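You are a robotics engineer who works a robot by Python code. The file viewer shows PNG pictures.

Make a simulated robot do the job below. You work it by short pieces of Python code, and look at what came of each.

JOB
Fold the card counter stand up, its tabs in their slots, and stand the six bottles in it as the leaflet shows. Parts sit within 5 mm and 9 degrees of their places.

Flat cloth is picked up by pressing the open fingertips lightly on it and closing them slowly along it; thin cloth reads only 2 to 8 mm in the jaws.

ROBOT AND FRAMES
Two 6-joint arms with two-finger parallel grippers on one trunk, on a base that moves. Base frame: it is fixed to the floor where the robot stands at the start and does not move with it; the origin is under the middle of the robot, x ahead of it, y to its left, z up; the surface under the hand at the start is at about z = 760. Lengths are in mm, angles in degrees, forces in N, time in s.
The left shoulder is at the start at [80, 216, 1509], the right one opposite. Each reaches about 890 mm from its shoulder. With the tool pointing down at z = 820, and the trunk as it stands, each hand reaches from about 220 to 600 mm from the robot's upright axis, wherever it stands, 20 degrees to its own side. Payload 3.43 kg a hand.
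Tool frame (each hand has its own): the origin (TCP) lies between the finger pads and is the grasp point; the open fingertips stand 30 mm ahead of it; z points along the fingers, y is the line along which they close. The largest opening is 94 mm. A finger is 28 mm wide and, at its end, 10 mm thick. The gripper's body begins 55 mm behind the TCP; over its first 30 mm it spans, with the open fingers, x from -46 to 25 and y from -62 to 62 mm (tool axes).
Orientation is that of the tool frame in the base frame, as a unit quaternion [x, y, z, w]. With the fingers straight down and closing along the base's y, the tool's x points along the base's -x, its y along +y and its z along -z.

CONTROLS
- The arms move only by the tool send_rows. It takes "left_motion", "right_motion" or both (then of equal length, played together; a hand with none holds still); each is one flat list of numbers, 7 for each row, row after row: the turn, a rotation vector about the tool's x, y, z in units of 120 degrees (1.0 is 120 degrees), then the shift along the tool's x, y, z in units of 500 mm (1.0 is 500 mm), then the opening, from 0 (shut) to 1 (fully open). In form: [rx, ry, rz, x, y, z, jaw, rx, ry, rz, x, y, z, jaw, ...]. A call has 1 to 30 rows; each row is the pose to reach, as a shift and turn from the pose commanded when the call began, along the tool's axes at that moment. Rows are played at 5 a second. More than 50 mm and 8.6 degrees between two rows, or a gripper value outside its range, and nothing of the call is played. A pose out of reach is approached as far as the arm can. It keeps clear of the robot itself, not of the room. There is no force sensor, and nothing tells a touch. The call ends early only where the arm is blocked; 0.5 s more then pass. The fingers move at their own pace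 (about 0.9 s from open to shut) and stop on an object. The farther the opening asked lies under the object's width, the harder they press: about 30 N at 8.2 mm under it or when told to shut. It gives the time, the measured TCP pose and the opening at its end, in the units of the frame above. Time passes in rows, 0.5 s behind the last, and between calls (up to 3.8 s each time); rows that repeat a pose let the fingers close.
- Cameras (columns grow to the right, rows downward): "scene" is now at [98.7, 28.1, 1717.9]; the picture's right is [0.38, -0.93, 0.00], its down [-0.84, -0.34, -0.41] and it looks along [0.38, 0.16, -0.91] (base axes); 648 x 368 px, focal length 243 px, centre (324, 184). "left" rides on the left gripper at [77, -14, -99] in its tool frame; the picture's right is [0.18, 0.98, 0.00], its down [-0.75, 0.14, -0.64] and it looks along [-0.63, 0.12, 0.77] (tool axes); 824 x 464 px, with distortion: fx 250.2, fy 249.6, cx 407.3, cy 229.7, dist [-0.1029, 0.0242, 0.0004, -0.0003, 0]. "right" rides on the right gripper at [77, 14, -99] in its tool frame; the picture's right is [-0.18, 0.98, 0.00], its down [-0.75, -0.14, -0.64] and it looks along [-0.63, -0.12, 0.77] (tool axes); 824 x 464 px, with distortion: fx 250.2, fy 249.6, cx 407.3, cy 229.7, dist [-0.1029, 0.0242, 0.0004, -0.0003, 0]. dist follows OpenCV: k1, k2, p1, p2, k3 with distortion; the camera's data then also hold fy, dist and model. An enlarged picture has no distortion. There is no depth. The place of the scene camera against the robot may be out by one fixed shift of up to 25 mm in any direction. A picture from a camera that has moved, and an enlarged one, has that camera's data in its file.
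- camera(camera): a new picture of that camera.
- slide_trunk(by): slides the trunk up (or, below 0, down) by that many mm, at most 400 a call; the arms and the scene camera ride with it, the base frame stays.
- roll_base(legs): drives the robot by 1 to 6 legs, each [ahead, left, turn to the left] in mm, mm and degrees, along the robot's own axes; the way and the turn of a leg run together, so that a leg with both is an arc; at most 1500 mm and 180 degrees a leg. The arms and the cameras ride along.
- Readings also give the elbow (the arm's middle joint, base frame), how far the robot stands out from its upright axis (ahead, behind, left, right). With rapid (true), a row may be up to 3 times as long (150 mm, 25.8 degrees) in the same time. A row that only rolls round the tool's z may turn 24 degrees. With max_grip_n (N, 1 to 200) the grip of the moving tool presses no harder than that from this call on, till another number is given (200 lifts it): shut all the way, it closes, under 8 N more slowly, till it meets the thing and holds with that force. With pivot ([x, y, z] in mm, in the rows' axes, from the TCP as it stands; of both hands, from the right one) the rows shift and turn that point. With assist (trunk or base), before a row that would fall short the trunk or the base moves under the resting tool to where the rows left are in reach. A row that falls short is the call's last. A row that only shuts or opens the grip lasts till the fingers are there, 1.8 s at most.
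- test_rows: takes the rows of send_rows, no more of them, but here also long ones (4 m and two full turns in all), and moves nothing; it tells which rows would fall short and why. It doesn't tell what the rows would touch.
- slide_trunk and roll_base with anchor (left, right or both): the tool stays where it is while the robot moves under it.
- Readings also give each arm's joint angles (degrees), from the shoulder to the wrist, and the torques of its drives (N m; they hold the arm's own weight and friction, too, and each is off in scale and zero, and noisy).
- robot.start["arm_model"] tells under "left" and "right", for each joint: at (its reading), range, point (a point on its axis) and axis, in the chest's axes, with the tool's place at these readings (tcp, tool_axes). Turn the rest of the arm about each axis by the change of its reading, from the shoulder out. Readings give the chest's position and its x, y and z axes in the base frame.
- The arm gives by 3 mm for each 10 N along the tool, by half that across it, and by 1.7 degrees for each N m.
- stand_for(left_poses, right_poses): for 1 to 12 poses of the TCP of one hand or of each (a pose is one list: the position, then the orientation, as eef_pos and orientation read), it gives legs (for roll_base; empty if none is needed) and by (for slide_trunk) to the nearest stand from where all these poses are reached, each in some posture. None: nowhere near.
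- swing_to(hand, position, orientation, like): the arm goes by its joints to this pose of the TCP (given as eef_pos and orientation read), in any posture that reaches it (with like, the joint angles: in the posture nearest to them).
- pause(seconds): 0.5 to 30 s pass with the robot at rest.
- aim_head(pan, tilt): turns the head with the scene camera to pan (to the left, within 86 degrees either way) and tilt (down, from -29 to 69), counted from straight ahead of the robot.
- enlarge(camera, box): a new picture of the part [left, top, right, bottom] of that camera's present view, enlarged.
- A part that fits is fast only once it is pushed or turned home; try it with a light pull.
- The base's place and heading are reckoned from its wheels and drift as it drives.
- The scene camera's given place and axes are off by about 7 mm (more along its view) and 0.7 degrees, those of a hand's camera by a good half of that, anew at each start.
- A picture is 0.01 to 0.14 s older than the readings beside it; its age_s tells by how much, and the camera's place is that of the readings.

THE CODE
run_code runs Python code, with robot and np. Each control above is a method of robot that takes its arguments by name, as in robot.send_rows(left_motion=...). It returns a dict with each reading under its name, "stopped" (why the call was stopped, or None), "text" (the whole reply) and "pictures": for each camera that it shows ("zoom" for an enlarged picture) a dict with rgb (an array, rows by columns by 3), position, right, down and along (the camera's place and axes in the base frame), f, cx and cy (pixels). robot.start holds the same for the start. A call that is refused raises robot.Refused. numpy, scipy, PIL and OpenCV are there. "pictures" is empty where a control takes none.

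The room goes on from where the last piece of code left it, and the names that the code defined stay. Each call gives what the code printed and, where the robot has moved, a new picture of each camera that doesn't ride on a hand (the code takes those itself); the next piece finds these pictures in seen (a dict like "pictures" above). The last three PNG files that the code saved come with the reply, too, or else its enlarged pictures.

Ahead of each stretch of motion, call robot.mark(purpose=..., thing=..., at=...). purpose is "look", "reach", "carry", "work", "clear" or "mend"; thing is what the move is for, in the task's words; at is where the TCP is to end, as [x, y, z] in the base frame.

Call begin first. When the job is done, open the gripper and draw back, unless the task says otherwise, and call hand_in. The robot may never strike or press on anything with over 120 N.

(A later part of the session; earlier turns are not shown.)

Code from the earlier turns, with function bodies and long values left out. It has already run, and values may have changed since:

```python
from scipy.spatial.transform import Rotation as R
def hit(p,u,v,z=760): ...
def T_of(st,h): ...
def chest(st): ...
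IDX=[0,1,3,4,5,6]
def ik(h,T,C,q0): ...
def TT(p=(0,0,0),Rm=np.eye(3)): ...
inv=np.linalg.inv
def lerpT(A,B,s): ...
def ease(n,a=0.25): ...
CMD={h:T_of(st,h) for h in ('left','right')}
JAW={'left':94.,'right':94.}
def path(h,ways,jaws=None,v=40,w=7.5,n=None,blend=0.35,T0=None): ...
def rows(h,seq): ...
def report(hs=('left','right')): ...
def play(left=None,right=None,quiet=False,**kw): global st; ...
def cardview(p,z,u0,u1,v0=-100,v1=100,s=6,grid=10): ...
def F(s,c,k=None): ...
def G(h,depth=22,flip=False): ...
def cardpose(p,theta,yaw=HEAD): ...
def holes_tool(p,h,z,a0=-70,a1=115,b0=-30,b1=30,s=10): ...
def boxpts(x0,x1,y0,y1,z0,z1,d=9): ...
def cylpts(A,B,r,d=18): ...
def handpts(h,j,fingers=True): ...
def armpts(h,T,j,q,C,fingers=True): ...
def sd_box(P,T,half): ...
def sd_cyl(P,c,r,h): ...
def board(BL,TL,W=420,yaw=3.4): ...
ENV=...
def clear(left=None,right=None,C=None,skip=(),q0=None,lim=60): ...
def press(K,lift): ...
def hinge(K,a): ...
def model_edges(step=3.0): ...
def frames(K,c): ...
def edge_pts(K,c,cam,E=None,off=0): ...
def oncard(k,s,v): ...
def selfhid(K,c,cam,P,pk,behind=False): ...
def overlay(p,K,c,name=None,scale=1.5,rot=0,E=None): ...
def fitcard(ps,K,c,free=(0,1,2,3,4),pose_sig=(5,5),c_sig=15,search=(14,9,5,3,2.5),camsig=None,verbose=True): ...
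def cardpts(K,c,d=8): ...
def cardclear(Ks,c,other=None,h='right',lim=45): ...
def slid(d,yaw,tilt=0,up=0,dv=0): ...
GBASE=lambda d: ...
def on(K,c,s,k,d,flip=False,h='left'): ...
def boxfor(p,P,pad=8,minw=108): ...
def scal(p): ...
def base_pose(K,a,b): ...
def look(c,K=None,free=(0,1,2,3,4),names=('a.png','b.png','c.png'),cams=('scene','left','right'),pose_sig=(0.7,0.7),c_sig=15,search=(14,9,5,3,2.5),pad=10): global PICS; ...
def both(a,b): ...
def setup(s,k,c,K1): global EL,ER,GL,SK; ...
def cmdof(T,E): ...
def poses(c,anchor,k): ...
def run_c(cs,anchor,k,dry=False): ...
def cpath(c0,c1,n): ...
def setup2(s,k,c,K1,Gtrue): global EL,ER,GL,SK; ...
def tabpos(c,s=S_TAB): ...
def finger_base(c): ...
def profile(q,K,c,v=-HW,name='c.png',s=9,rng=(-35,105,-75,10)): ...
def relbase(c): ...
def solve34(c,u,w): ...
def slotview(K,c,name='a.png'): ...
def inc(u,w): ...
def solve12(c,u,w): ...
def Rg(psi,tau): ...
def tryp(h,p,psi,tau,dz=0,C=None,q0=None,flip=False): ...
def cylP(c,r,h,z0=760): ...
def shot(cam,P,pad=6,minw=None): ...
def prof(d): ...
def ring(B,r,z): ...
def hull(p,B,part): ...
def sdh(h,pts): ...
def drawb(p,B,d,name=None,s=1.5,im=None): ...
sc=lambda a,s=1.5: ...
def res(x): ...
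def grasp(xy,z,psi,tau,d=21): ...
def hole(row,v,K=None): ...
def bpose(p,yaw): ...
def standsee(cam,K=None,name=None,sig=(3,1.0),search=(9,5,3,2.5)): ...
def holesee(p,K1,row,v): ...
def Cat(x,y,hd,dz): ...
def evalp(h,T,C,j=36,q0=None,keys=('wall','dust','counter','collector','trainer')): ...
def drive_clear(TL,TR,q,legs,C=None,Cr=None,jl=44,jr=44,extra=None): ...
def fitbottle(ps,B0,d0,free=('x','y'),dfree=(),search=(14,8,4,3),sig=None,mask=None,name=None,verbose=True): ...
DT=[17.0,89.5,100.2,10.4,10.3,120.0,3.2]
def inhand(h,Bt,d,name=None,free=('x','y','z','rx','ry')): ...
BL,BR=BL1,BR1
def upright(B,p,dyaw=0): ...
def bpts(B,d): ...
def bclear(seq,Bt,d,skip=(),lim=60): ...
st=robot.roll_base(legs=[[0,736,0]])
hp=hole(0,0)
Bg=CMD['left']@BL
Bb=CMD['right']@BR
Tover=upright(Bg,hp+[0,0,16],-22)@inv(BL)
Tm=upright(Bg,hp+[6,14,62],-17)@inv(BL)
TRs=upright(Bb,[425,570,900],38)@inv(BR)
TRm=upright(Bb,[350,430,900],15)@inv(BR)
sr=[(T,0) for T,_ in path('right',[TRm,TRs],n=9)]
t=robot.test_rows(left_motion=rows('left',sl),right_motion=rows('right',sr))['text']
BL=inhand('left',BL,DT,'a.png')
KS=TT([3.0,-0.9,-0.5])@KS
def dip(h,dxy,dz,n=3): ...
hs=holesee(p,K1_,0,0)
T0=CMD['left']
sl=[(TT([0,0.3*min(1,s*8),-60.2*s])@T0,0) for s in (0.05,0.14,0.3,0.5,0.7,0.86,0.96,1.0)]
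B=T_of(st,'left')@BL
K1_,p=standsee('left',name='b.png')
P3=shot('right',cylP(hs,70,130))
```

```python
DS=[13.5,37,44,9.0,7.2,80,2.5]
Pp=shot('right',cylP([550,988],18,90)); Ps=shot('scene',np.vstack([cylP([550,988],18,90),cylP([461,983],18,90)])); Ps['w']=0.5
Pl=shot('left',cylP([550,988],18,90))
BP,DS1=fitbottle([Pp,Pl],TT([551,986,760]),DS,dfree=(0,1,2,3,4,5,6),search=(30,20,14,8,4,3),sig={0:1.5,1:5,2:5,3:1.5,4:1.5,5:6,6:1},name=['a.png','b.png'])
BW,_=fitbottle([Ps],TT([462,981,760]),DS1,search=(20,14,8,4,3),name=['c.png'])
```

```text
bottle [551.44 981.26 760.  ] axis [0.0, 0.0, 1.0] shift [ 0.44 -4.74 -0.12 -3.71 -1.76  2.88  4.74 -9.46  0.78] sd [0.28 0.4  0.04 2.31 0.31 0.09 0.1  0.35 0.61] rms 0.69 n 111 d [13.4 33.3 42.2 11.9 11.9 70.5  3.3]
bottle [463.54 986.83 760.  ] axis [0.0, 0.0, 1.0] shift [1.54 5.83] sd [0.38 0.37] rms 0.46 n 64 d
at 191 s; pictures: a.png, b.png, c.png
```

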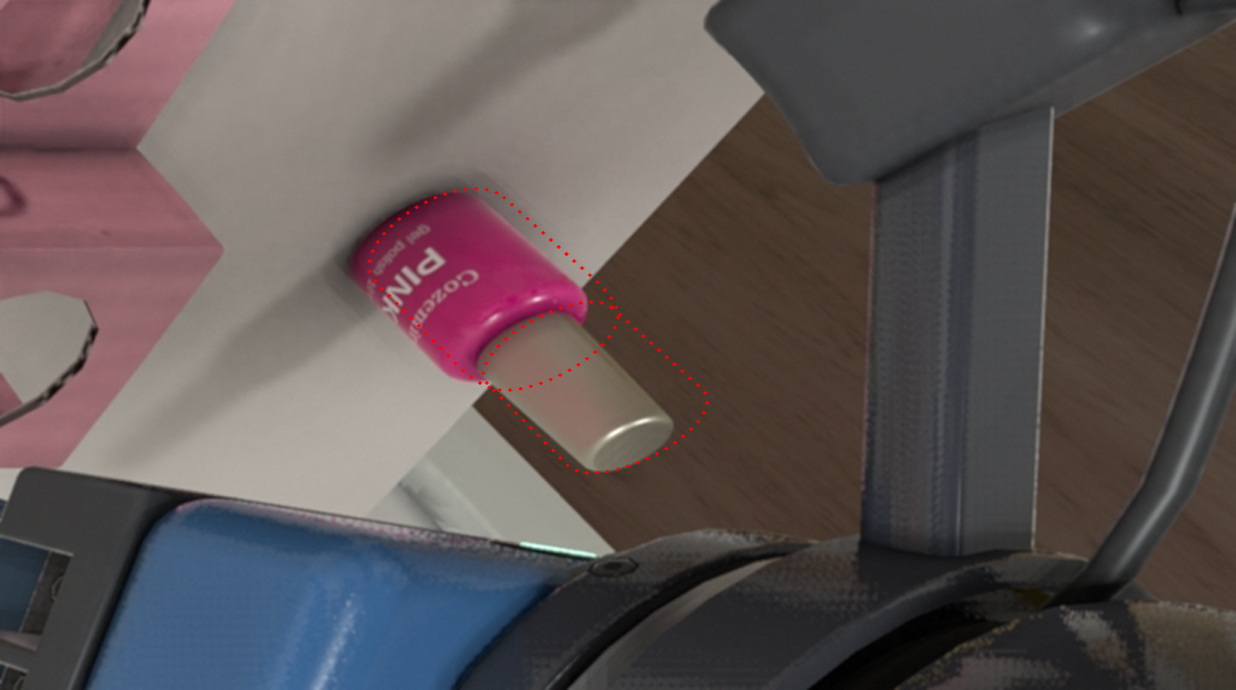

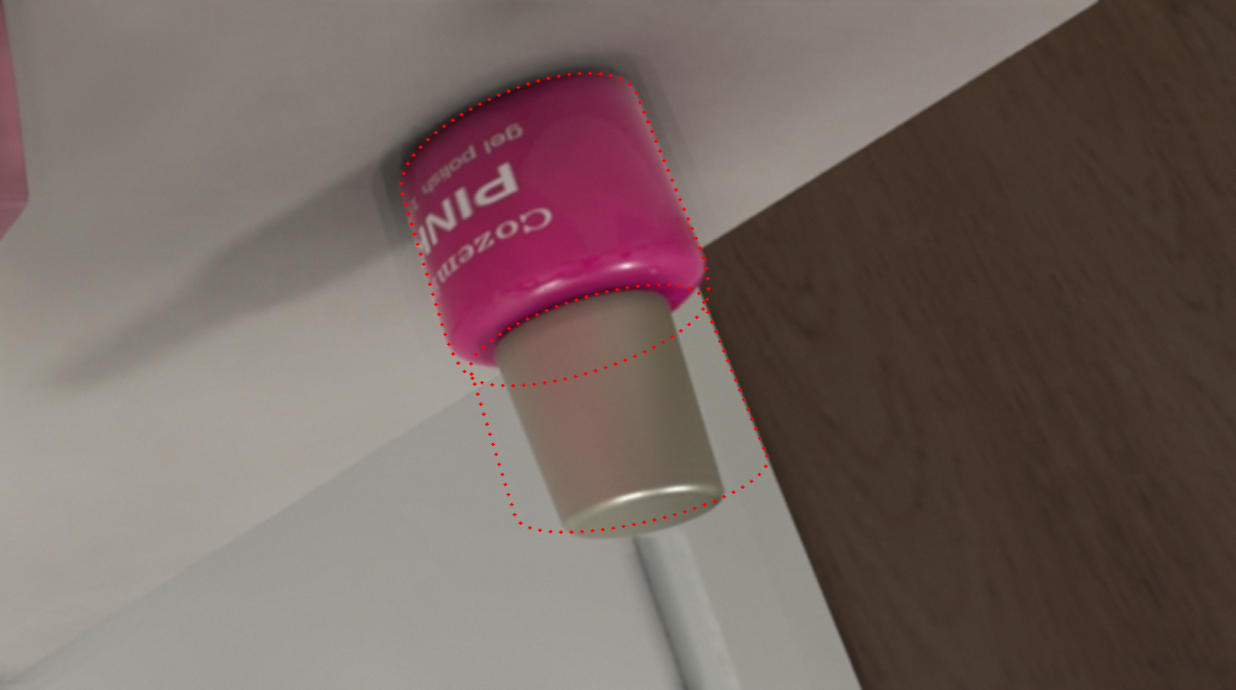

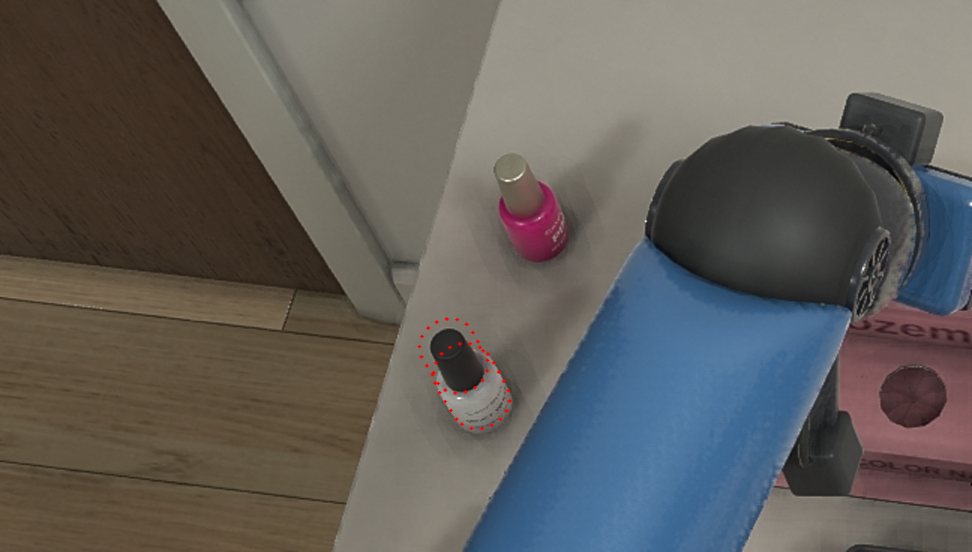

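```python
DS=[13.4,36,41,8.6,6.8,72.5,2.5]
BP,DS=fitbottle([Pl],BP,DS,dfree=(0,1,2,3,4,5,6),search=(10,7,4,3),sig={0:1,1:3,2:3,3:1,4:1,5:3,6:1},name=['a.png'])
BW,_=fitbottle([Ps],TT([462,986,760]),DS,search=(8,4,3),name=['b.png']); _=fitbottle([Ps],BP,DS,search=(8,4,3))
```

```text
bottle [551.99 981.98 760.  ] axis [0.0, 0.0, 1.0] shift [ 0.55  0.72  0.05 -2.16 -1.15  0.35  0.8   1.26 -0.25] sd [0.32 0.46 0.05 0.56 0.33 0.07 0.06 0.26 0.69] rms 0.33 n 105 d [13.4 33.8 39.8  8.9  7.6 73.8  2.2]
bottle [462.15 985.63 760.  ] axis [0.0, 0.0, 1.0] shift [ 0.15 -0.37] sd [0.26 0.26] rms 0.23 n 93 d 
bottle [551.04 985.81 760.  ] axis [0.0, 0.0, 1.0] shift [-0.95  3.82] sd [0.26 0.24] rms 0.15 n 98 d
at 191 s; pictures: a.png, b.png
```

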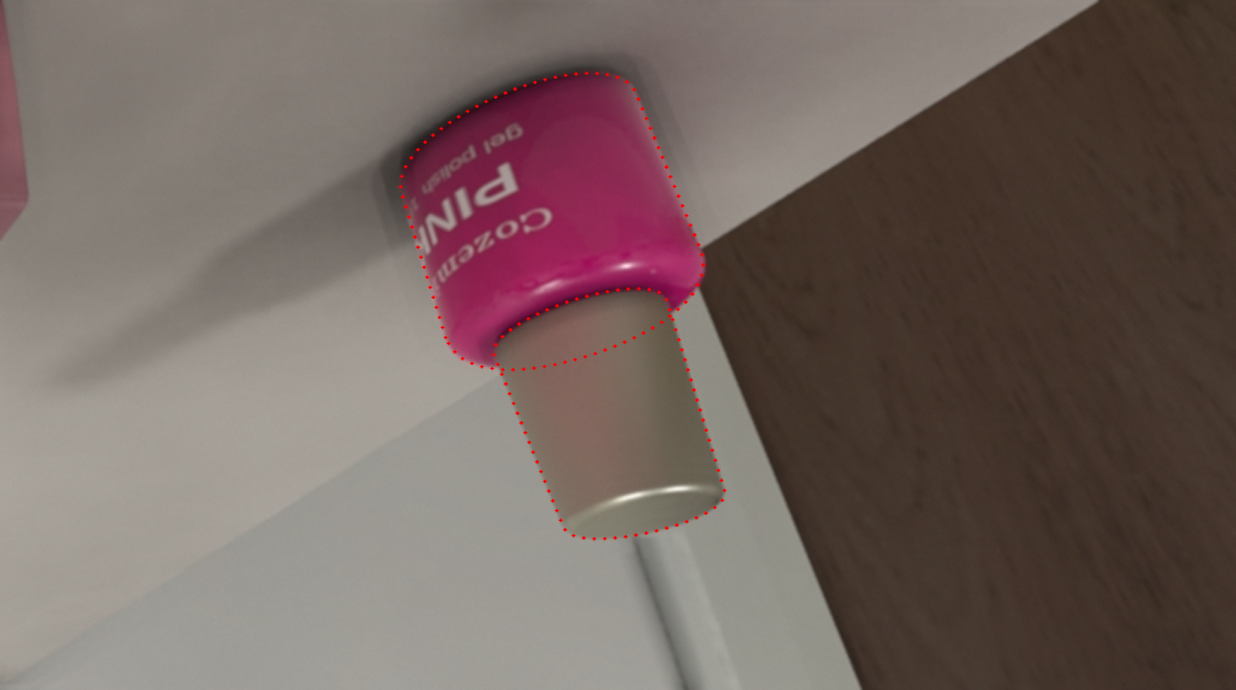

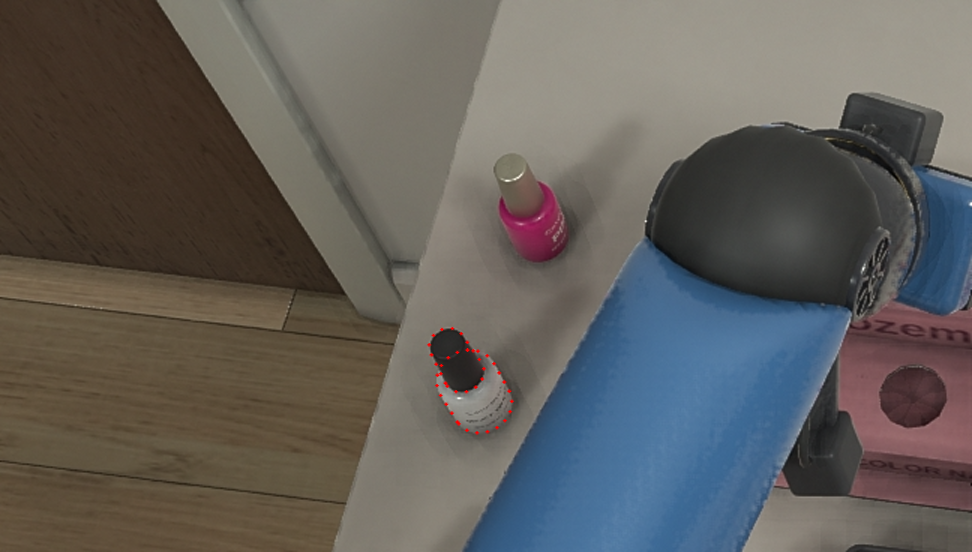

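```python
def mkcyl(c,r,h): c=np.array(c[:2],float); return lambda P: sd_cyl(P,c,r,h)
def mkbot(c,d,z0=0):
    c=np.array(c[:2],float); return lambda P: np.minimum(sd_cyl(P,c,d[0],d[2]+z0),sd_cyl(P,c,d[3],d[5]+z0))
KS=TT([-0.5,0,-0.3])@KS
ENV['yellow']=mkbot(hole(0,-54.3),DT,2.5); ENV['green']=mkbot(hole(0,0),DT,2.5)
BW=TT([463,982,760]); ENV['white']=mkbot(BW[:3,3],DS); ENV['pink']=mkbot(BP[:3,3],DS)
T0=CMD['left']; Tr=TT([0.3,0.4,-0.4])@T0
rel=[(Tr,28),(Tr,35)]
Tw=grasp(BW[:2,3],822,12,20); Twp=Tw@TT([0,0,-48])
Tm=lerpT(Tr,Twp,0.6); Tm[:3,3]=[470,900,925]
sl=[(T,35 if i<3 else 38) for i,(T,_) in enumerate(path('left',[Tr@TT([0,0,-42]),Tm,Twp],T0=Tr,v=36))]
sl=rel+sl
hb=hole(0,54.3); Bb=CMD['right']@BR
W=[upright(Bb,[478,740,905],12)@inv(BR),upright(Bb,hb+[-18,2,68],14)@inv(BR),upright(Bb,hb+[0,0,16],14)@inv(BR)]
sr=[(T,0) for T,_ in path('right',W,v=38)]
sr=[(CMD['right'],0)]*5+sr
sl+= [sl[-1]]*(len(sr)-len(sl))
q=clear(sl,sr); print(bclear(sr,BR,DT)); print(q)
t=robot.test_rows(left_motion=rows('left',sl),right_motion=rows('right',sr))['text']; print(t[:400])
```

```text
rows 17 joint margin {'left': 47, 'right': 11} steps {'left': (35, np.float64(4.1)), 'right': (37, np.float64(2.5))} near {('left', 'yellow'): (12, 1), ('left', 'stand'): (39, 1), ('left', 'green'): (-1, 0), ('left', 'white'): (29, 16), ('left', 'fingers'): (59, 16)}
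{'yellow': (48, 11), 'green': (21, 16), 'stand': (16, 16)}
{'left': array([ 16.05,  -7.15,   0.  ,  94.07,   2.43, -67.05,  -7.07]), 'right': array([-40.63,  37.43,   0.  ,  48.43,  -2.53, -75.27,  14.71])}
every row is in reach
at 191 s; pictures: scene
```

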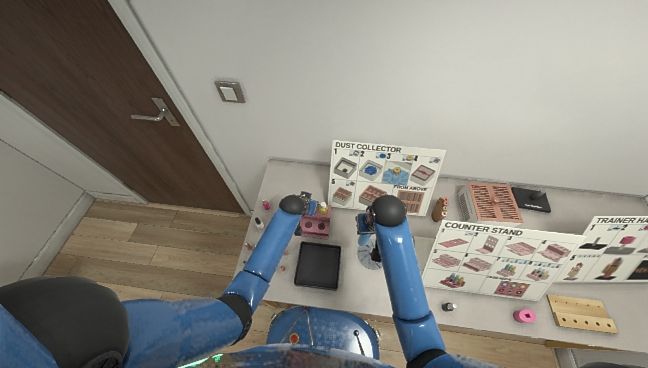

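```python
C=chest(st)
for dy in (14,26):
    T=upright(Bb,hb+[0,0,-60],dy)@inv(BR)
    for dz in (0,-40,-80):
        q_,e,m=ik('right',T,TT([0,0,dz])@C,q['right']); print(dy,dz,q_[IDX].round(),round(e,1))
FS=scal(robot.camera(camera='scene')['pictures']['scene']); k0=hit(FS,449,306,800); print(k0)
PK=shot('scene',cylP(k0,25,80)); BK,_=fitbottle([PK],TT([k0[0],k0[1],760]),DS,name=['a.png'],search=(20,14,8,4,3))
for dz in (0,-40,-80):
  for tau in (12,20):
    print(tryp('right',grasp(BK[:2,3],822,-35,tau)[:3,3],-35,tau,dz,C)); print('   ',tryp('right',[495,730,844],25,tau,dz,C))
```

```text
14 0 [-41.  49.  12.  -3. -49.  16.] 6.4
14 -40 [-41.  40.  36.  -3. -66.  15.] 0.0
14 -80 [-41.  37.  49.  -3. -76.  15.] 0.0
26 0 [-40.  48.  12.  -0. -49.   1.] 5.8
26 -40 [-40.  40.  37.  -0. -66.   1.] 0.0
26 -80 [-40.  37.  50.  -0. -76.   1.] 0.0
[291.84 250.25 800.  ]
bottle [290.84 246.51 760.  ] axis [0.0, 0.0, 1.0] shift [-0.99 -3.74] sd [0.09 0.13] rms 0.55 n 93 d 
psi -35 tau 12 dz 0: q [ 49. -19.  97.   3. -67. -12.] err 0 mar 47 elb [  43.  493. 1143.]
    psi 25 tau 12 dz 0: q [-35.  20.  54.  -3. -62.  14.] err 0 mar 52 elb [ 224.  531. 1170.]
psi -35 tau 20 dz 0: q [ 51. -23.  98.   5. -56. -15.] err 0 mar 43 elb [  28.  513. 1149.]
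    psi 25 tau 20 dz 0: q [-36.  15.  59.  -6. -55.  16.] err 0 mar 57 elb [ 200.  515. 1157.]
psi -35 tau 12 dz -40: q [ 49. -20. 106.   2. -74. -12.] err 0 mar 41 elb [  36.  500. 1105.]
    psi 25 tau 12 dz -40: q [-35.  17.  65.  -3. -71.  14.] err 0 mar 44 elb [ 212.  522. 1122.]
psi -35 tau 20 dz -40: q [ 51. -25. 107.   5. -63. -15.] err 0 mar 40 elb [  21.  522. 1113.]
    psi 25 tau 20 dz -40: q [-36.  13.  70.  -5. -64.  15.] err 0 mar 51 elb [ 189.  506. 1112.]
psi -35 tau 12 dz -80: q [ 49. -21. 114.   2. -81. -12.] err 0 mar 33 elb [  32.  504. 1067.]
    psi 25 tau 12 dz -80: q [-35.  16.  75.  -3. -79.  13.] err 0 mar 36 elb [ 205.  517. 1079.]
psi -35 tau 20 dz -80: q [ 51. -26. 115.   5. -70. -14.] err 0 mar 32 elb [  16.  527. 1075.]
    psi 25 tau 20 dz -80: q [-36.  11.  79.  -5. -71.  14.] err 0 mar 44 elb [ 183.  502. 1070.]
at 191 s; pictures: a.png
```

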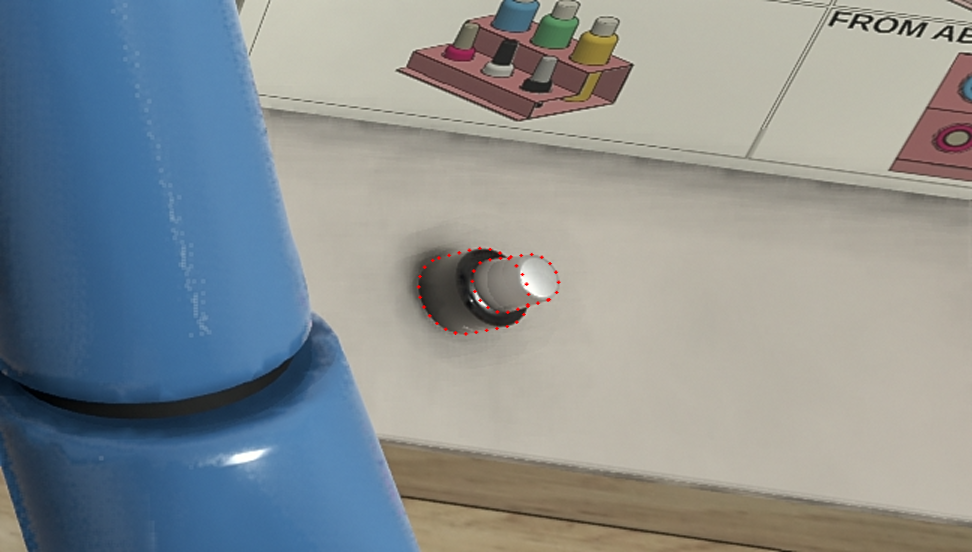

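```python
Twp=TT([0,0,60])@Tw@TT([0,0,-48])
Tm=lerpT(Tr,Twp,0.6); Tm[:3,3]=[475,890,950]
sl=rel+[(T,35 if i<3 else 38) for i,(T,_) in enumerate(path('left',[Tr@TT([0,0,-42]),Tm,Twp],T0=Tr,v=36))]
sl+= [sl[-1]]*(len(sr)-len(sl))
q=clear(sl,sr)
t=robot.test_rows(left_motion=rows('left',sl),right_motion=rows('right',sr))['text']; print(t[:400]); assert 'every row' in t
robot.mark(purpose='clear',thing='green bottle',at=list(map(float,Twp[:3,3])))
play(sl[:5],sr[:5],quiet=True)
robot.mark(purpose='carry',thing='blue bottle',at=list(map(float,sr[-1][0][:3,3])))
play(sl[5:],sr[5:])
BR=inhand('right',BR,DT,'a.png'); B=T_of(st,'right')@BR
K1_,p=standsee('right',name='b.png',search=(14,9,5,3,2.5),sig=(4,1)); hs=holesee(p,K1_,0,54.3); print(hs,hole(0,54.3,K1_),B[:3,3]-hs,B[:3,3]-hole(0,54.3,K1_),B[:3,2])
```

```text
rows 17 joint margin {'left': 37, 'right': 11} steps {'left': (34, np.float64(4.3)), 'right': (37, np.float64(2.5))} near {('left', 'yellow'): (12, 1), ('left', 'stand'): (39, 1), ('left', 'green'): (-1, 0)}
every row is in reach
clock 196.9 rows 12
left at [439.7 978.6 948.3] off [-0.22  1.51  1.46] rot off [ 0.11 -0.24 -0.57] jaw 37.7 q [16.4, -8.1, 0.0, 106.1, 2.6, -77.8, -7.6]
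right at [542.8 840.7 970.9] off [-1.54  1.93 -0.5 ] rot off [-0.01  0.28 -0.08] jaw 19.5 q [-40.9, 37.7, 0.0, 48.0, -2.4, -75.3, 15.0]
bottle [544.62 842.03 837.96] axis [0.0061, 0.0014, 1.0] shift [ 0.21 -0.02 -0.33 -0.07  0.07] sd [0.28 0.14 0.31 0.1  0.12] rms 0.21 n 65 d 
fit: pose shift [-0.17 -2.01 -0.62  0.61  0.16  0.6 ] sd [0.12 0.12 0.18 0.18 0.21 0.05]
  creases [ 89.75  89.69  90.43 -89.19  90.58] sd [] rms 0.28 pts/panel [[1, 0, 24, 22, 21, 7]]
[547.6  838.33 822.81] [547.59 838.33 822.83] [-2.98  3.7  15.16] [-2.96  3.71 15.13] [0.01 0.   1.  ]
at 197 s; pictures: scene, a.png, b.png
```

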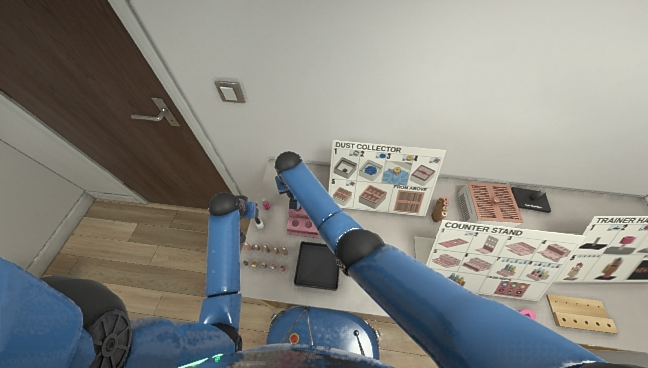

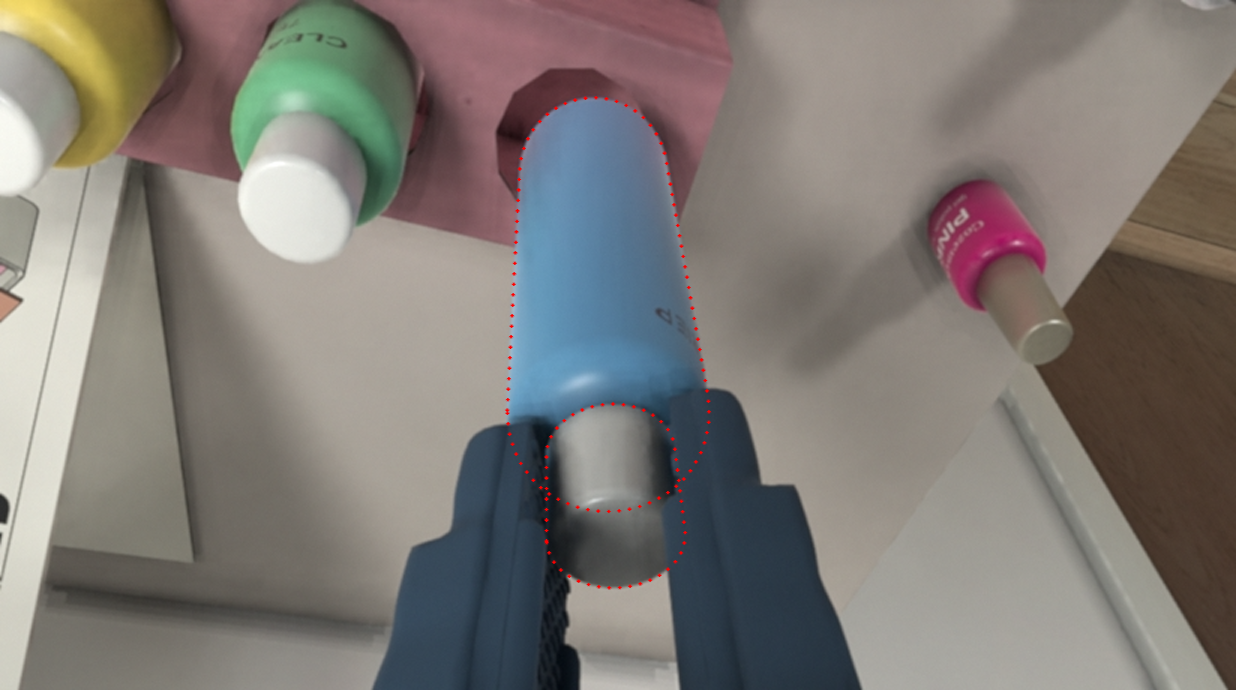

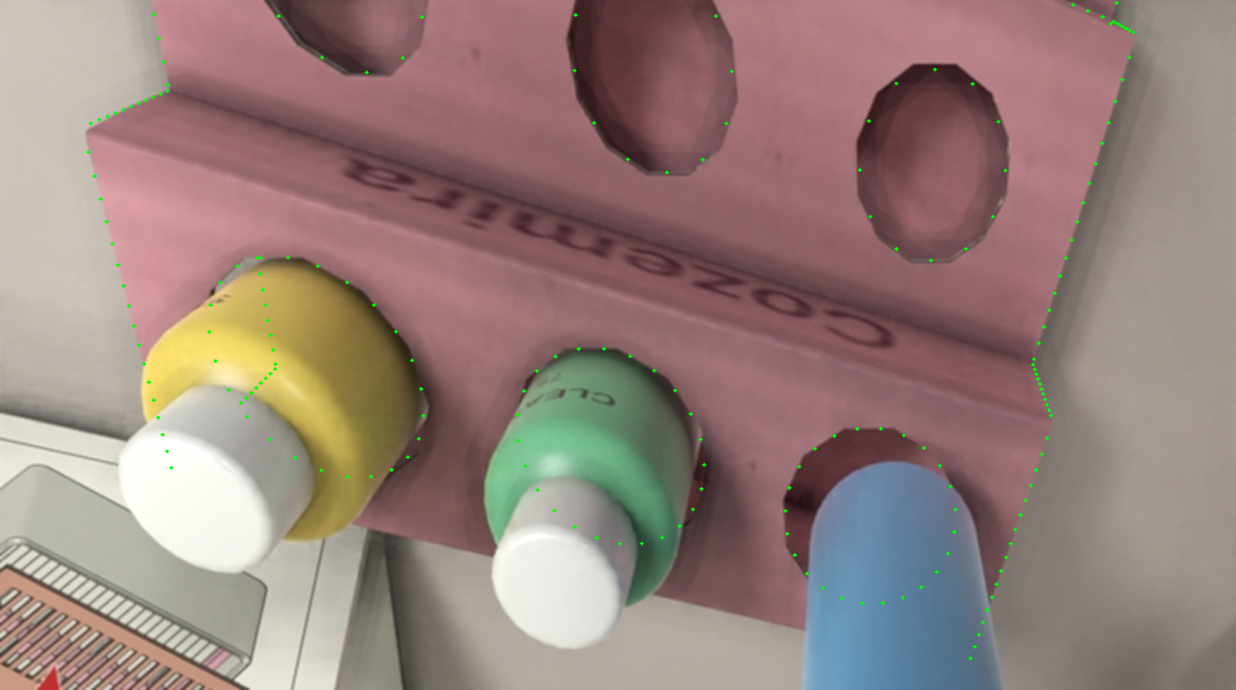

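```python
dip('right',(3.0,-3.5),-15.5)
B=T_of(st,'right')@BR
K1_,p=standsee('right',K=K1_); print(B[:3,3]-hole(0,54.3,K1_),B[:3,2])
P3=shot('right',cylP(hs,25,30,810)); drawb(P3,B,DT,'a.png');
```

```text
clock 198.0 rows 3
right at [544.7 837.6 954.2] off [-2.64  2.33 -1.7 ] rot off [-0.01  0.28 -0.08] jaw 19.5 q [-40.4, 38.6, 0.0, 43.5, -2.4, -71.7, 14.5]
fit: pose shift [ 1.41  1.18  1.45 -0.05  0.01  0.01] sd [0.11 0.13 0.16 0.19 0.2  0.05]
  creases [ 89.75  89.69  90.43 -89.19  90.58] sd [] rms 0.29 pts/panel [[1, 0, 28, 22, 20, 7]]
[ 0.41 -0.49 -0.18] [0.01 0.   1.  ]
at 198 s; pictures: scene, a.png
```

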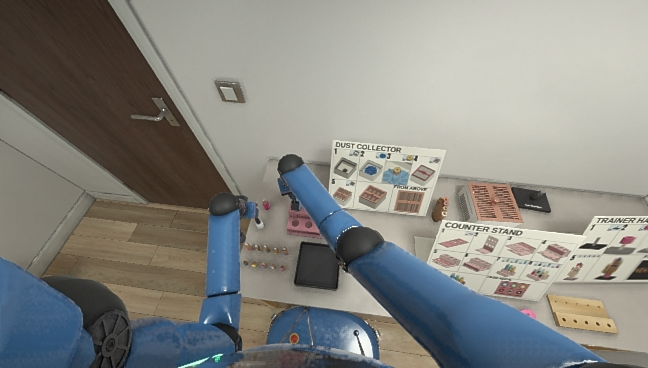

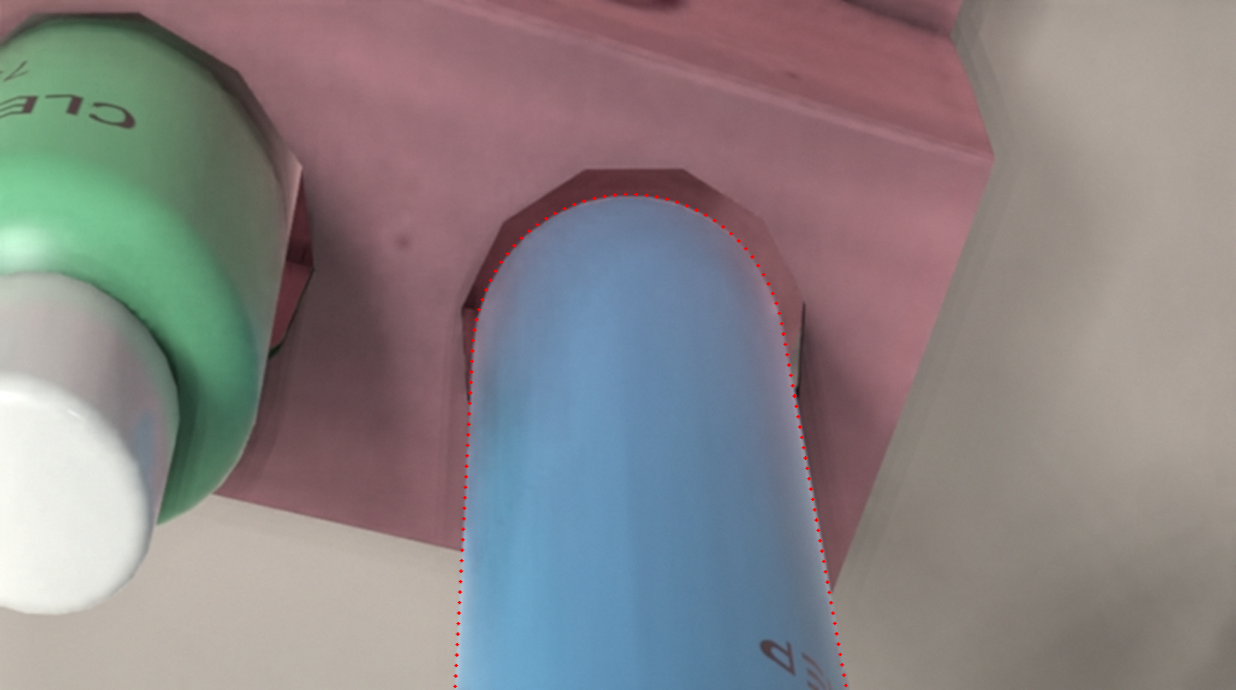

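```python
robot.mark(purpose='carry',thing='blue bottle',at=list(map(float,CMD['right'][:3,3]-[0,0,59.3])))
st=robot.slide_trunk(by=-59.3); print(st['stopped'],st['chest position'])
for h in CMD: CMD[h]=TT([0,0,-59.3])@CMD[h]
report()
B=T_of(st,'right')@BR
K1_,p=standsee('right',K=K1_,name='a.png'); print(B[:3,3],B[:3,3]-hole(0,54.3,K1_),B[:3,2])
PW=shot('left',cylP(BW[:2,3],25,80)); BW,dw=fitbottle([PW],BW,DS,name=['b.png'],dfree=(0,1,2,3,4,5),sig={i:0.7 for i in range(6)})
```

```text
None [9.1, 646.0, 1437.8]
left at [438.  977.2 891.6] off [-1.92  0.11  4.06] rot off [ 0.11 -0.24 -0.57] jaw 37.7 q [16.4, -8.1, 0.0, 106.2, 2.6, -77.9, -7.7]
right at [544.9 835.8 896.3] off [-2.44  0.53 -0.3 ] rot off [-0.01  0.28 -0.08] jaw 19.5 q [-40.4, 38.5, 0.0, 43.8, -2.4, -71.9, 14.5]
fit: pose shift [ 0.03 -1.04 -1.36 -0.   -0.11 -0.02] sd [0.1  0.15 0.15 0.17 0.17 0.06]
  creases [ 89.75  89.69  90.43 -89.19  90.58] sd [] rms 0.32 pts/panel [[3, 0, 27, 22, 22, 7]]
[546.72 837.13 763.36] [  0.59  -1.26 -59.45] [0.01 0.   1.  ]
bottle [465.55 982.27 760.  ] axis [0.0, 0.0, 1.0] shift [2.55 0.27 0.3  0.22 0.48 0.02 0.02 0.56] sd [0.11 0.05 0.05 0.5  0.21 0.08 0.09 0.18] rms 0.21 n 99 d [13.7 34.1 40.3  9.   7.6 74.3  2.2]
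at 199 s; pictures: scene, a.png, b.png
```

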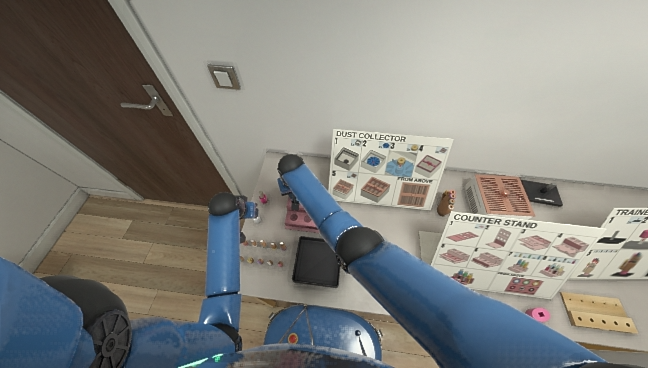

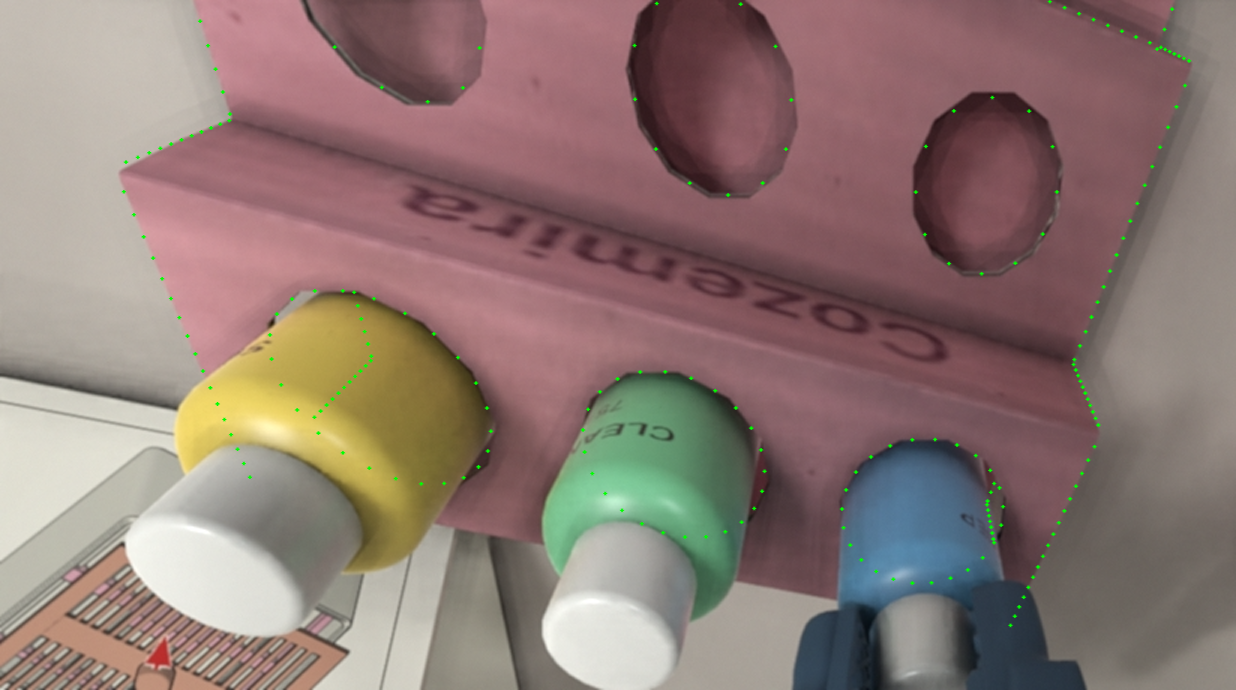

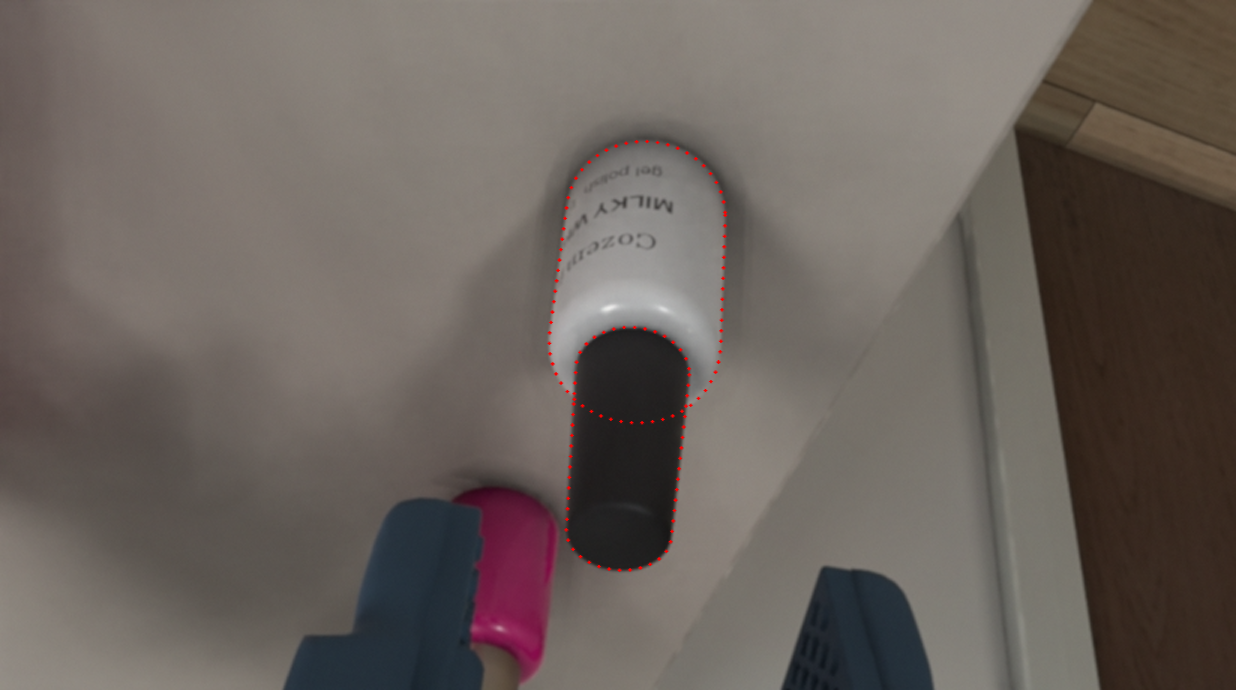

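```python
DS=[13.55,34,40,9.0,7.6,74.0,2.2]
ENV['blue']=mkbot(hole(0,54.3),DT,2.5); BK=TT([291.5,243,760]); ENV['black']=mkbot(BK[:3,3],DS)
T0=CMD['right']; Tr=TT([-0.4,0.8,-0.8])@T0
relr=[(Tr,28),(Tr,35)]
def toblack(psi,tau):
    Tk=grasp(BK[:2,3],822,psi,tau); Tkp=Tk@TT([0,0,-50])
    Ta=Tr@TT([0,0,-48]); Tm=lerpT(Ta,Tkp,0.25); Tm[:3,3]=[480,760,955]; Tm2=lerpT(Ta,Tkp,0.8); Tm2[:3,3]=[320,410,915]
    s=[(T,35 if i<3 else 38) for i,(T,_) in enumerate(path('right',[Ta,Tm,Tm2,Tkp],T0=Tr,v=46))]
    return Tk,relr+s
for psi,tau in ((-30,10),(-30,5),(-30,0),(10,10),(20,15)):
    Tk,sr=toblack(psi,tau); q=clear(None,sr+[(Tk,38)]); print(psi,tau,q['right'][IDX].round(),robot.test_rows(right_motion=rows('right',sr+[(Tk,38),(TT([0,0,45])@Tk,20)]))['text'][:200])
```

```text
rows 23 joint margin {'left': 37, 'right': 15} steps {'left': (0, np.float64(0.0)), 'right': (50, np.float64(6.5))} near {('left', 'fingers'): (59, 22), ('left', 'white'): (29, 0), ('right', 'yellow'): (53, 6), ('right', 'stand'): (41, 1), ('right', 'green'): (5, 1), ('right', 'blue'): (0, 0), ('right', 'black'): (10, 22), ('right', 'bench'): (51, 22), ('right', 'counter'): (55, 22)}
-30 10 [ 50. -19. 109.   3. -80. -17.] right hand would fall short: row 18, 19, 20, 21, 22, 23, 24 (row 18: the arm would meet the robot's body; short by 43.0 mm and 3.0 degrees; no clear posture reaches the last pose from here; it does wi
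rows 23 joint margin {'left': 37, 'right': 14} steps {'left': (0, np.float64(0.0)), 'right': (50, np.float64(6.6))} near {('left', 'fingers'): (59, 22), ('left', 'white'): (29, 0), ('right', 'yellow'): (52, 6), ('right', 'stand'): (41, 1), ('right', 'green'): (5, 1), ('right', 'blue'): (0, 0), ('right', 'black'): (10, 22), ('right', 'bench'): (52, 22), ('right', 'counter'): (54, 22)}
-30 5 [ 48. -16. 107.   1. -86. -16.] right hand would fall short: row 18, 19, 20, 21, 22, 23, 24 (row 18: the arm would meet the robot's body; short by 39.0 mm and 3.0 degrees; the last pose is in reach with the trunk moved by -100.0 mm;
rows 23 joint margin {'left': 37, 'right': 12} steps {'left': (0, np.float64(0.0)), 'right': (50, np.float64(6.7))} near {('left', 'fingers'): (59, 22), ('left', 'white'): (29, 0), ('right', 'yellow'): (52, 6), ('right', 'stand'): (41, 1), ('right', 'green'): (5, 1), ('right', 'blue'): (0, 0), ('right', 'black'): (10, 22), ('right', 'bench'): (53, 22), ('right', 'counter'): (54, 22)}
-30 0 [ 47. -13. 105.  -0. -91. -15.] right hand would fall short: row 18, 19, 20, 21, 22, 23, 24 (row 18: the arm would meet the robot's body; short by 27.0 mm and 2.0 degrees; the last pose is in reach with the trunk moved by -50.0 mm; 
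rows 23 joint margin {'left': 37, 'right': 16} steps {'left': (0, np.float64(0.0)), 'right': (50, np.float64(2.1))} near {('left', 'fingers'): (59, 22), ('left', 'white'): (29, 0), ('right', 'yellow'): (52, 6), ('right', 'stand'): (41, 1), ('right', 'green'): (5, 1), ('right', 'blue'): (0, 0), ('right', 'black'): (10, 22), ('right', 'bench'): (51, 22)}
10 10 [ 54. -16. 107.   9. -86. -62.] right hand would fall short: row 17, 18, 19, 20, 21, 22, 23, 24 (row 17: the arm would meet the robot's body; short by 26.0 mm and 1.0 degrees; no clear posture reaches the last pose from here; it doe
rows 23 joint margin {'left': 37, 'right': 19} steps {'left': (0, np.float64(0.0)), 'right': (50, np.float64(1.1))} near {('left', 'fingers'): (59, 22), ('left', 'white'): (29, 0), ('right', 'yellow'): (53, 6), ('right', 'stand'): (41, 1), ('right', 'green'): (5, 1), ('right', 'blue'): (0, 0), ('right', 'black'): (10, 22), ('right', 'bench'): (50, 22), ('right', 'counter'): (60, 22)}
20 15 [ 59. -16. 106.  15. -86. -77.] right hand would fall short: row 17, 18, 19, 20, 21, 22, 23, 24 (row 17: the arm would meet the robot's body; short by 47.0 mm and 1.0 degrees; no clear posture reaches the last pose from here; it doe
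at 199 s; pictures: scene
```

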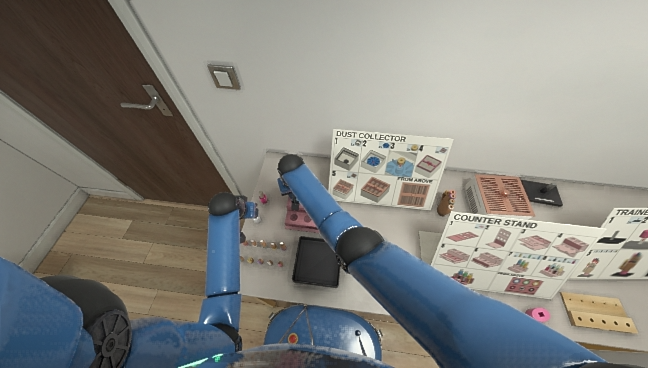

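```python
def toblack(psi,tau,mid=(350,400,905),up=45):
    Tk=grasp(BK[:2,3],822,psi,tau); Tkp=Tk@TT([0,0,-up])
    Ta=Tr@TT([0,0,-48]); Tm=lerpT(Ta,Tkp,0.25); Tm[:3,3]=[480,760,950]; Tm2=lerpT(Ta,Tkp,0.8); Tm2[:3,3]=mid
    s=[(T,30 if i<3 else 36) for i,(T,_) in enumerate(path('right',[Ta,Tm,Tm2,Tkp],T0=Tr,v=46))]
    return Tk,[(Tr,26),(Tr,30)]+s
for psi,tau in ((-40,0),(-40,-4),(-40,-8),(-40,-12)):
    Tk,sr=toblack(psi,tau); q=clear(None,sr+[(Tk,36)],skip=('green','blue','yellow','stand','bench','black')); print(psi,tau,q['right'][IDX].round(),len(sr),robot.test_rows(right_motion=rows('right',sr+[(Tk,36),(TT([0,0,45])@Tk,20)]))['text'][:420])
def pq(T): return [float(x) for x in np.r_[T[:3,3],R.from_matrix(T[:3,:3]).as_quat()]]
r=robot.stand_for(right_poses=[pq(grasp(BK[:2,3],822,-30,12)),pq(grasp(BK[:2,3],875,-30,12)),pq(grasp(hole(1,-54.3),824,25,12))],left_poses=[pq(grasp(BP[:2,3],822,15,20)),pq(grasp(hole(1,0),824,0,20))]); print(r['text'][:400])
```

```text
rows 23 joint margin {'left': 37, 'right': 13} steps {'left': (0, np.float64(0.0)), 'right': (45, np.float64(7.1))} near {('left', 'fingers'): (59, 22), ('left', 'white'): (29, 0), ('right', 'counter'): (50, 16)}
-40 0 [ 47. -13. 105.  -0. -91.  -5.] 22 right hand would fall short: row 19, 20, 21, 22, 23, 24 (row 19: the arm would meet the robot's body; short by 28.0 mm and 2.0 degrees; the last pose is in reach with the trunk moved by -50.0 mm; with assist the robot looks for a place from which the rows are in reach)
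rows 23 joint margin {'left': 37, 'right': 11} steps {'left': (0, np.float64(0.0)), 'right': (45, np.float64(7.1))} near {('left', 'fingers'): (59, 22), ('left', 'white'): (29, 0), ('right', 'counter'): (50, 17)}
-40 -4 [ 47. -11. 102.  -0. -96.  -4.] 22 every row is in reach
rows 23 joint margin {'left': 37, 'right': 7} steps {'left': (0, np.float64(0.0)), 'right': (45, np.float64(7.1))} near {('left', 'fingers'): (59, 22), ('left', 'white'): (29, 0), ('right', 'counter'): (49, 17)}
-40 -8 [  47.   -8.  100.   -1. -100.   -4.] 22 every row is in reach
rows 23 joint margin {'left': 37, 'right': 4} steps {'left': (0, np.float64(0.0)), 'right': (45, np.float64(7.1))} near {('left', 'fingers'): (59, 22), ('left', 'white'): (29, 0), ('right', 'counter'): (49, 17)}
-40 -12 [  46.   -6.   97.   -1. -103.   -4.] 22 every row is in reach
legs: [[0.0, 0.0, -15.0]]
by: -100.0
at 199 s; pictures: scene
```

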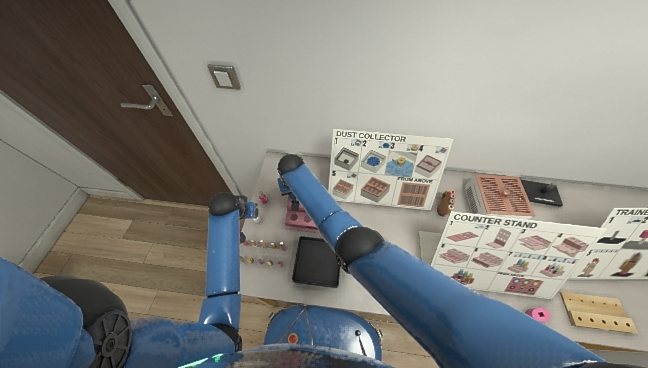

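```python
def sync(h): CMD[h]=CMD[h].copy(); CMD[h][:3,3]=T_of(st,h)[:3,3]
sync('left')
Tk,sr=toblack(-35,-5,mid=(345,405,905))
Tpl=grasp(hole(1,-54.3),824.5,15,-5); q_,e,m=ik('right',Tpl,chest(st),q['right']); print(q_[IDX].round(),e,m)
P_=armpts('right',Tpl,30,q_,chest(st)); print({k:round(float(ENV[k](P_).min())) for k in ('yellow','green','stand','dust')})
Tw=grasp(BW[:2,3],822,12,20)
sl=path('left',[Tw],jaws=[34],n=7); sl=[(CMD['left'],JAW['left'])]*6+sl; sl+=[sl[-1]]*(len(sr)-len(sl))
q=clear(sl,sr,skip=('white','blue'))
t=robot.test_rows(left_motion=rows('left',sl),right_motion=rows('right',sr))['text']; print(t[:300]); assert 'every row' in t
robot.mark(purpose='clear',thing='blue bottle',at=list(map(float,sr[4][0][:3,3])))
play(sl[:5],sr[:5],quiet=True)
robot.mark(purpose='reach',thing='black bottle (right hand) and white bottle (left hand)',at=list(map(float,Tk[:3,3])))
play(sl[5:],sr[5:])
PW=shot('left',cylP(BW[:2,3],25,80)); BW2,_=fitbottle([PW],BW,DS,name=['a.png'],search=(8,4,3)); print(inv(T_of(st,'left'))@BW2@np.r_[0,0,62,1])
PK=shot('right',cylP(BK[:2,3],25,80)); BK,_=fitbottle([PK],BK,DS,name=['b.png'],search=(25,16,10,6,4,3))
```

```text
[-33.  29.  51.   2. -85.  20.] 2.0954569070357922e-13 30.026430991065368
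{'yellow': 17, 'green': 25, 'stand': 5, 'dust': 106}
rows 22 joint margin {'left': 36, 'right': 10} steps {'left': (10, np.float64(0.0)), 'right': (45, np.float64(7.0))} near {('left', 'fingers'): (57, 12), ('right', 'stand'): (41, 1), ('right', 'green'): (7, 1), ('right', 'yellow'): (49, 6), ('left', 'bench'): (49, 21), ('left', 'pink'): (58, 21), ('right', 'counter'): (53, 17), ('right', 'black'): (24, 20)}
every row is in reach
clock 205.1 rows 17
left at [459.  981.1 839.9] off [ 0.47  0.32 -1.83] rot off [ 0.05 -0.26 -0.22] jaw 34.6 q [15.8, -4.3, 0.0, 93.5, 2.4, -69.1, -6.9]
right at [293.8 240.2 886.6] off [-2.41  0.5  -1.15] rot off [ 0.21 -0.01 -0.21] jaw 35.4 q [46.7, -10.1, 0.0, 109.7, -0.6, -104.8, -9.4]
bottle [463.95 981.74 760.  ] axis [0.0, 0.0, 1.0] shift [-1.6  -0.53] sd [0.07 0.04] rms 0.38 n 95 d 
[ 1.53 -0.38 18.52  1.  ]
bottle [289.73 243.33 760.  ] axis [0.0, 0.0, 1.0] shift [-1.77  0.33] sd [0.06 0.06] rms 0.80 n 75 d
at 205 s; pictures: scene, a.png, b.png
```

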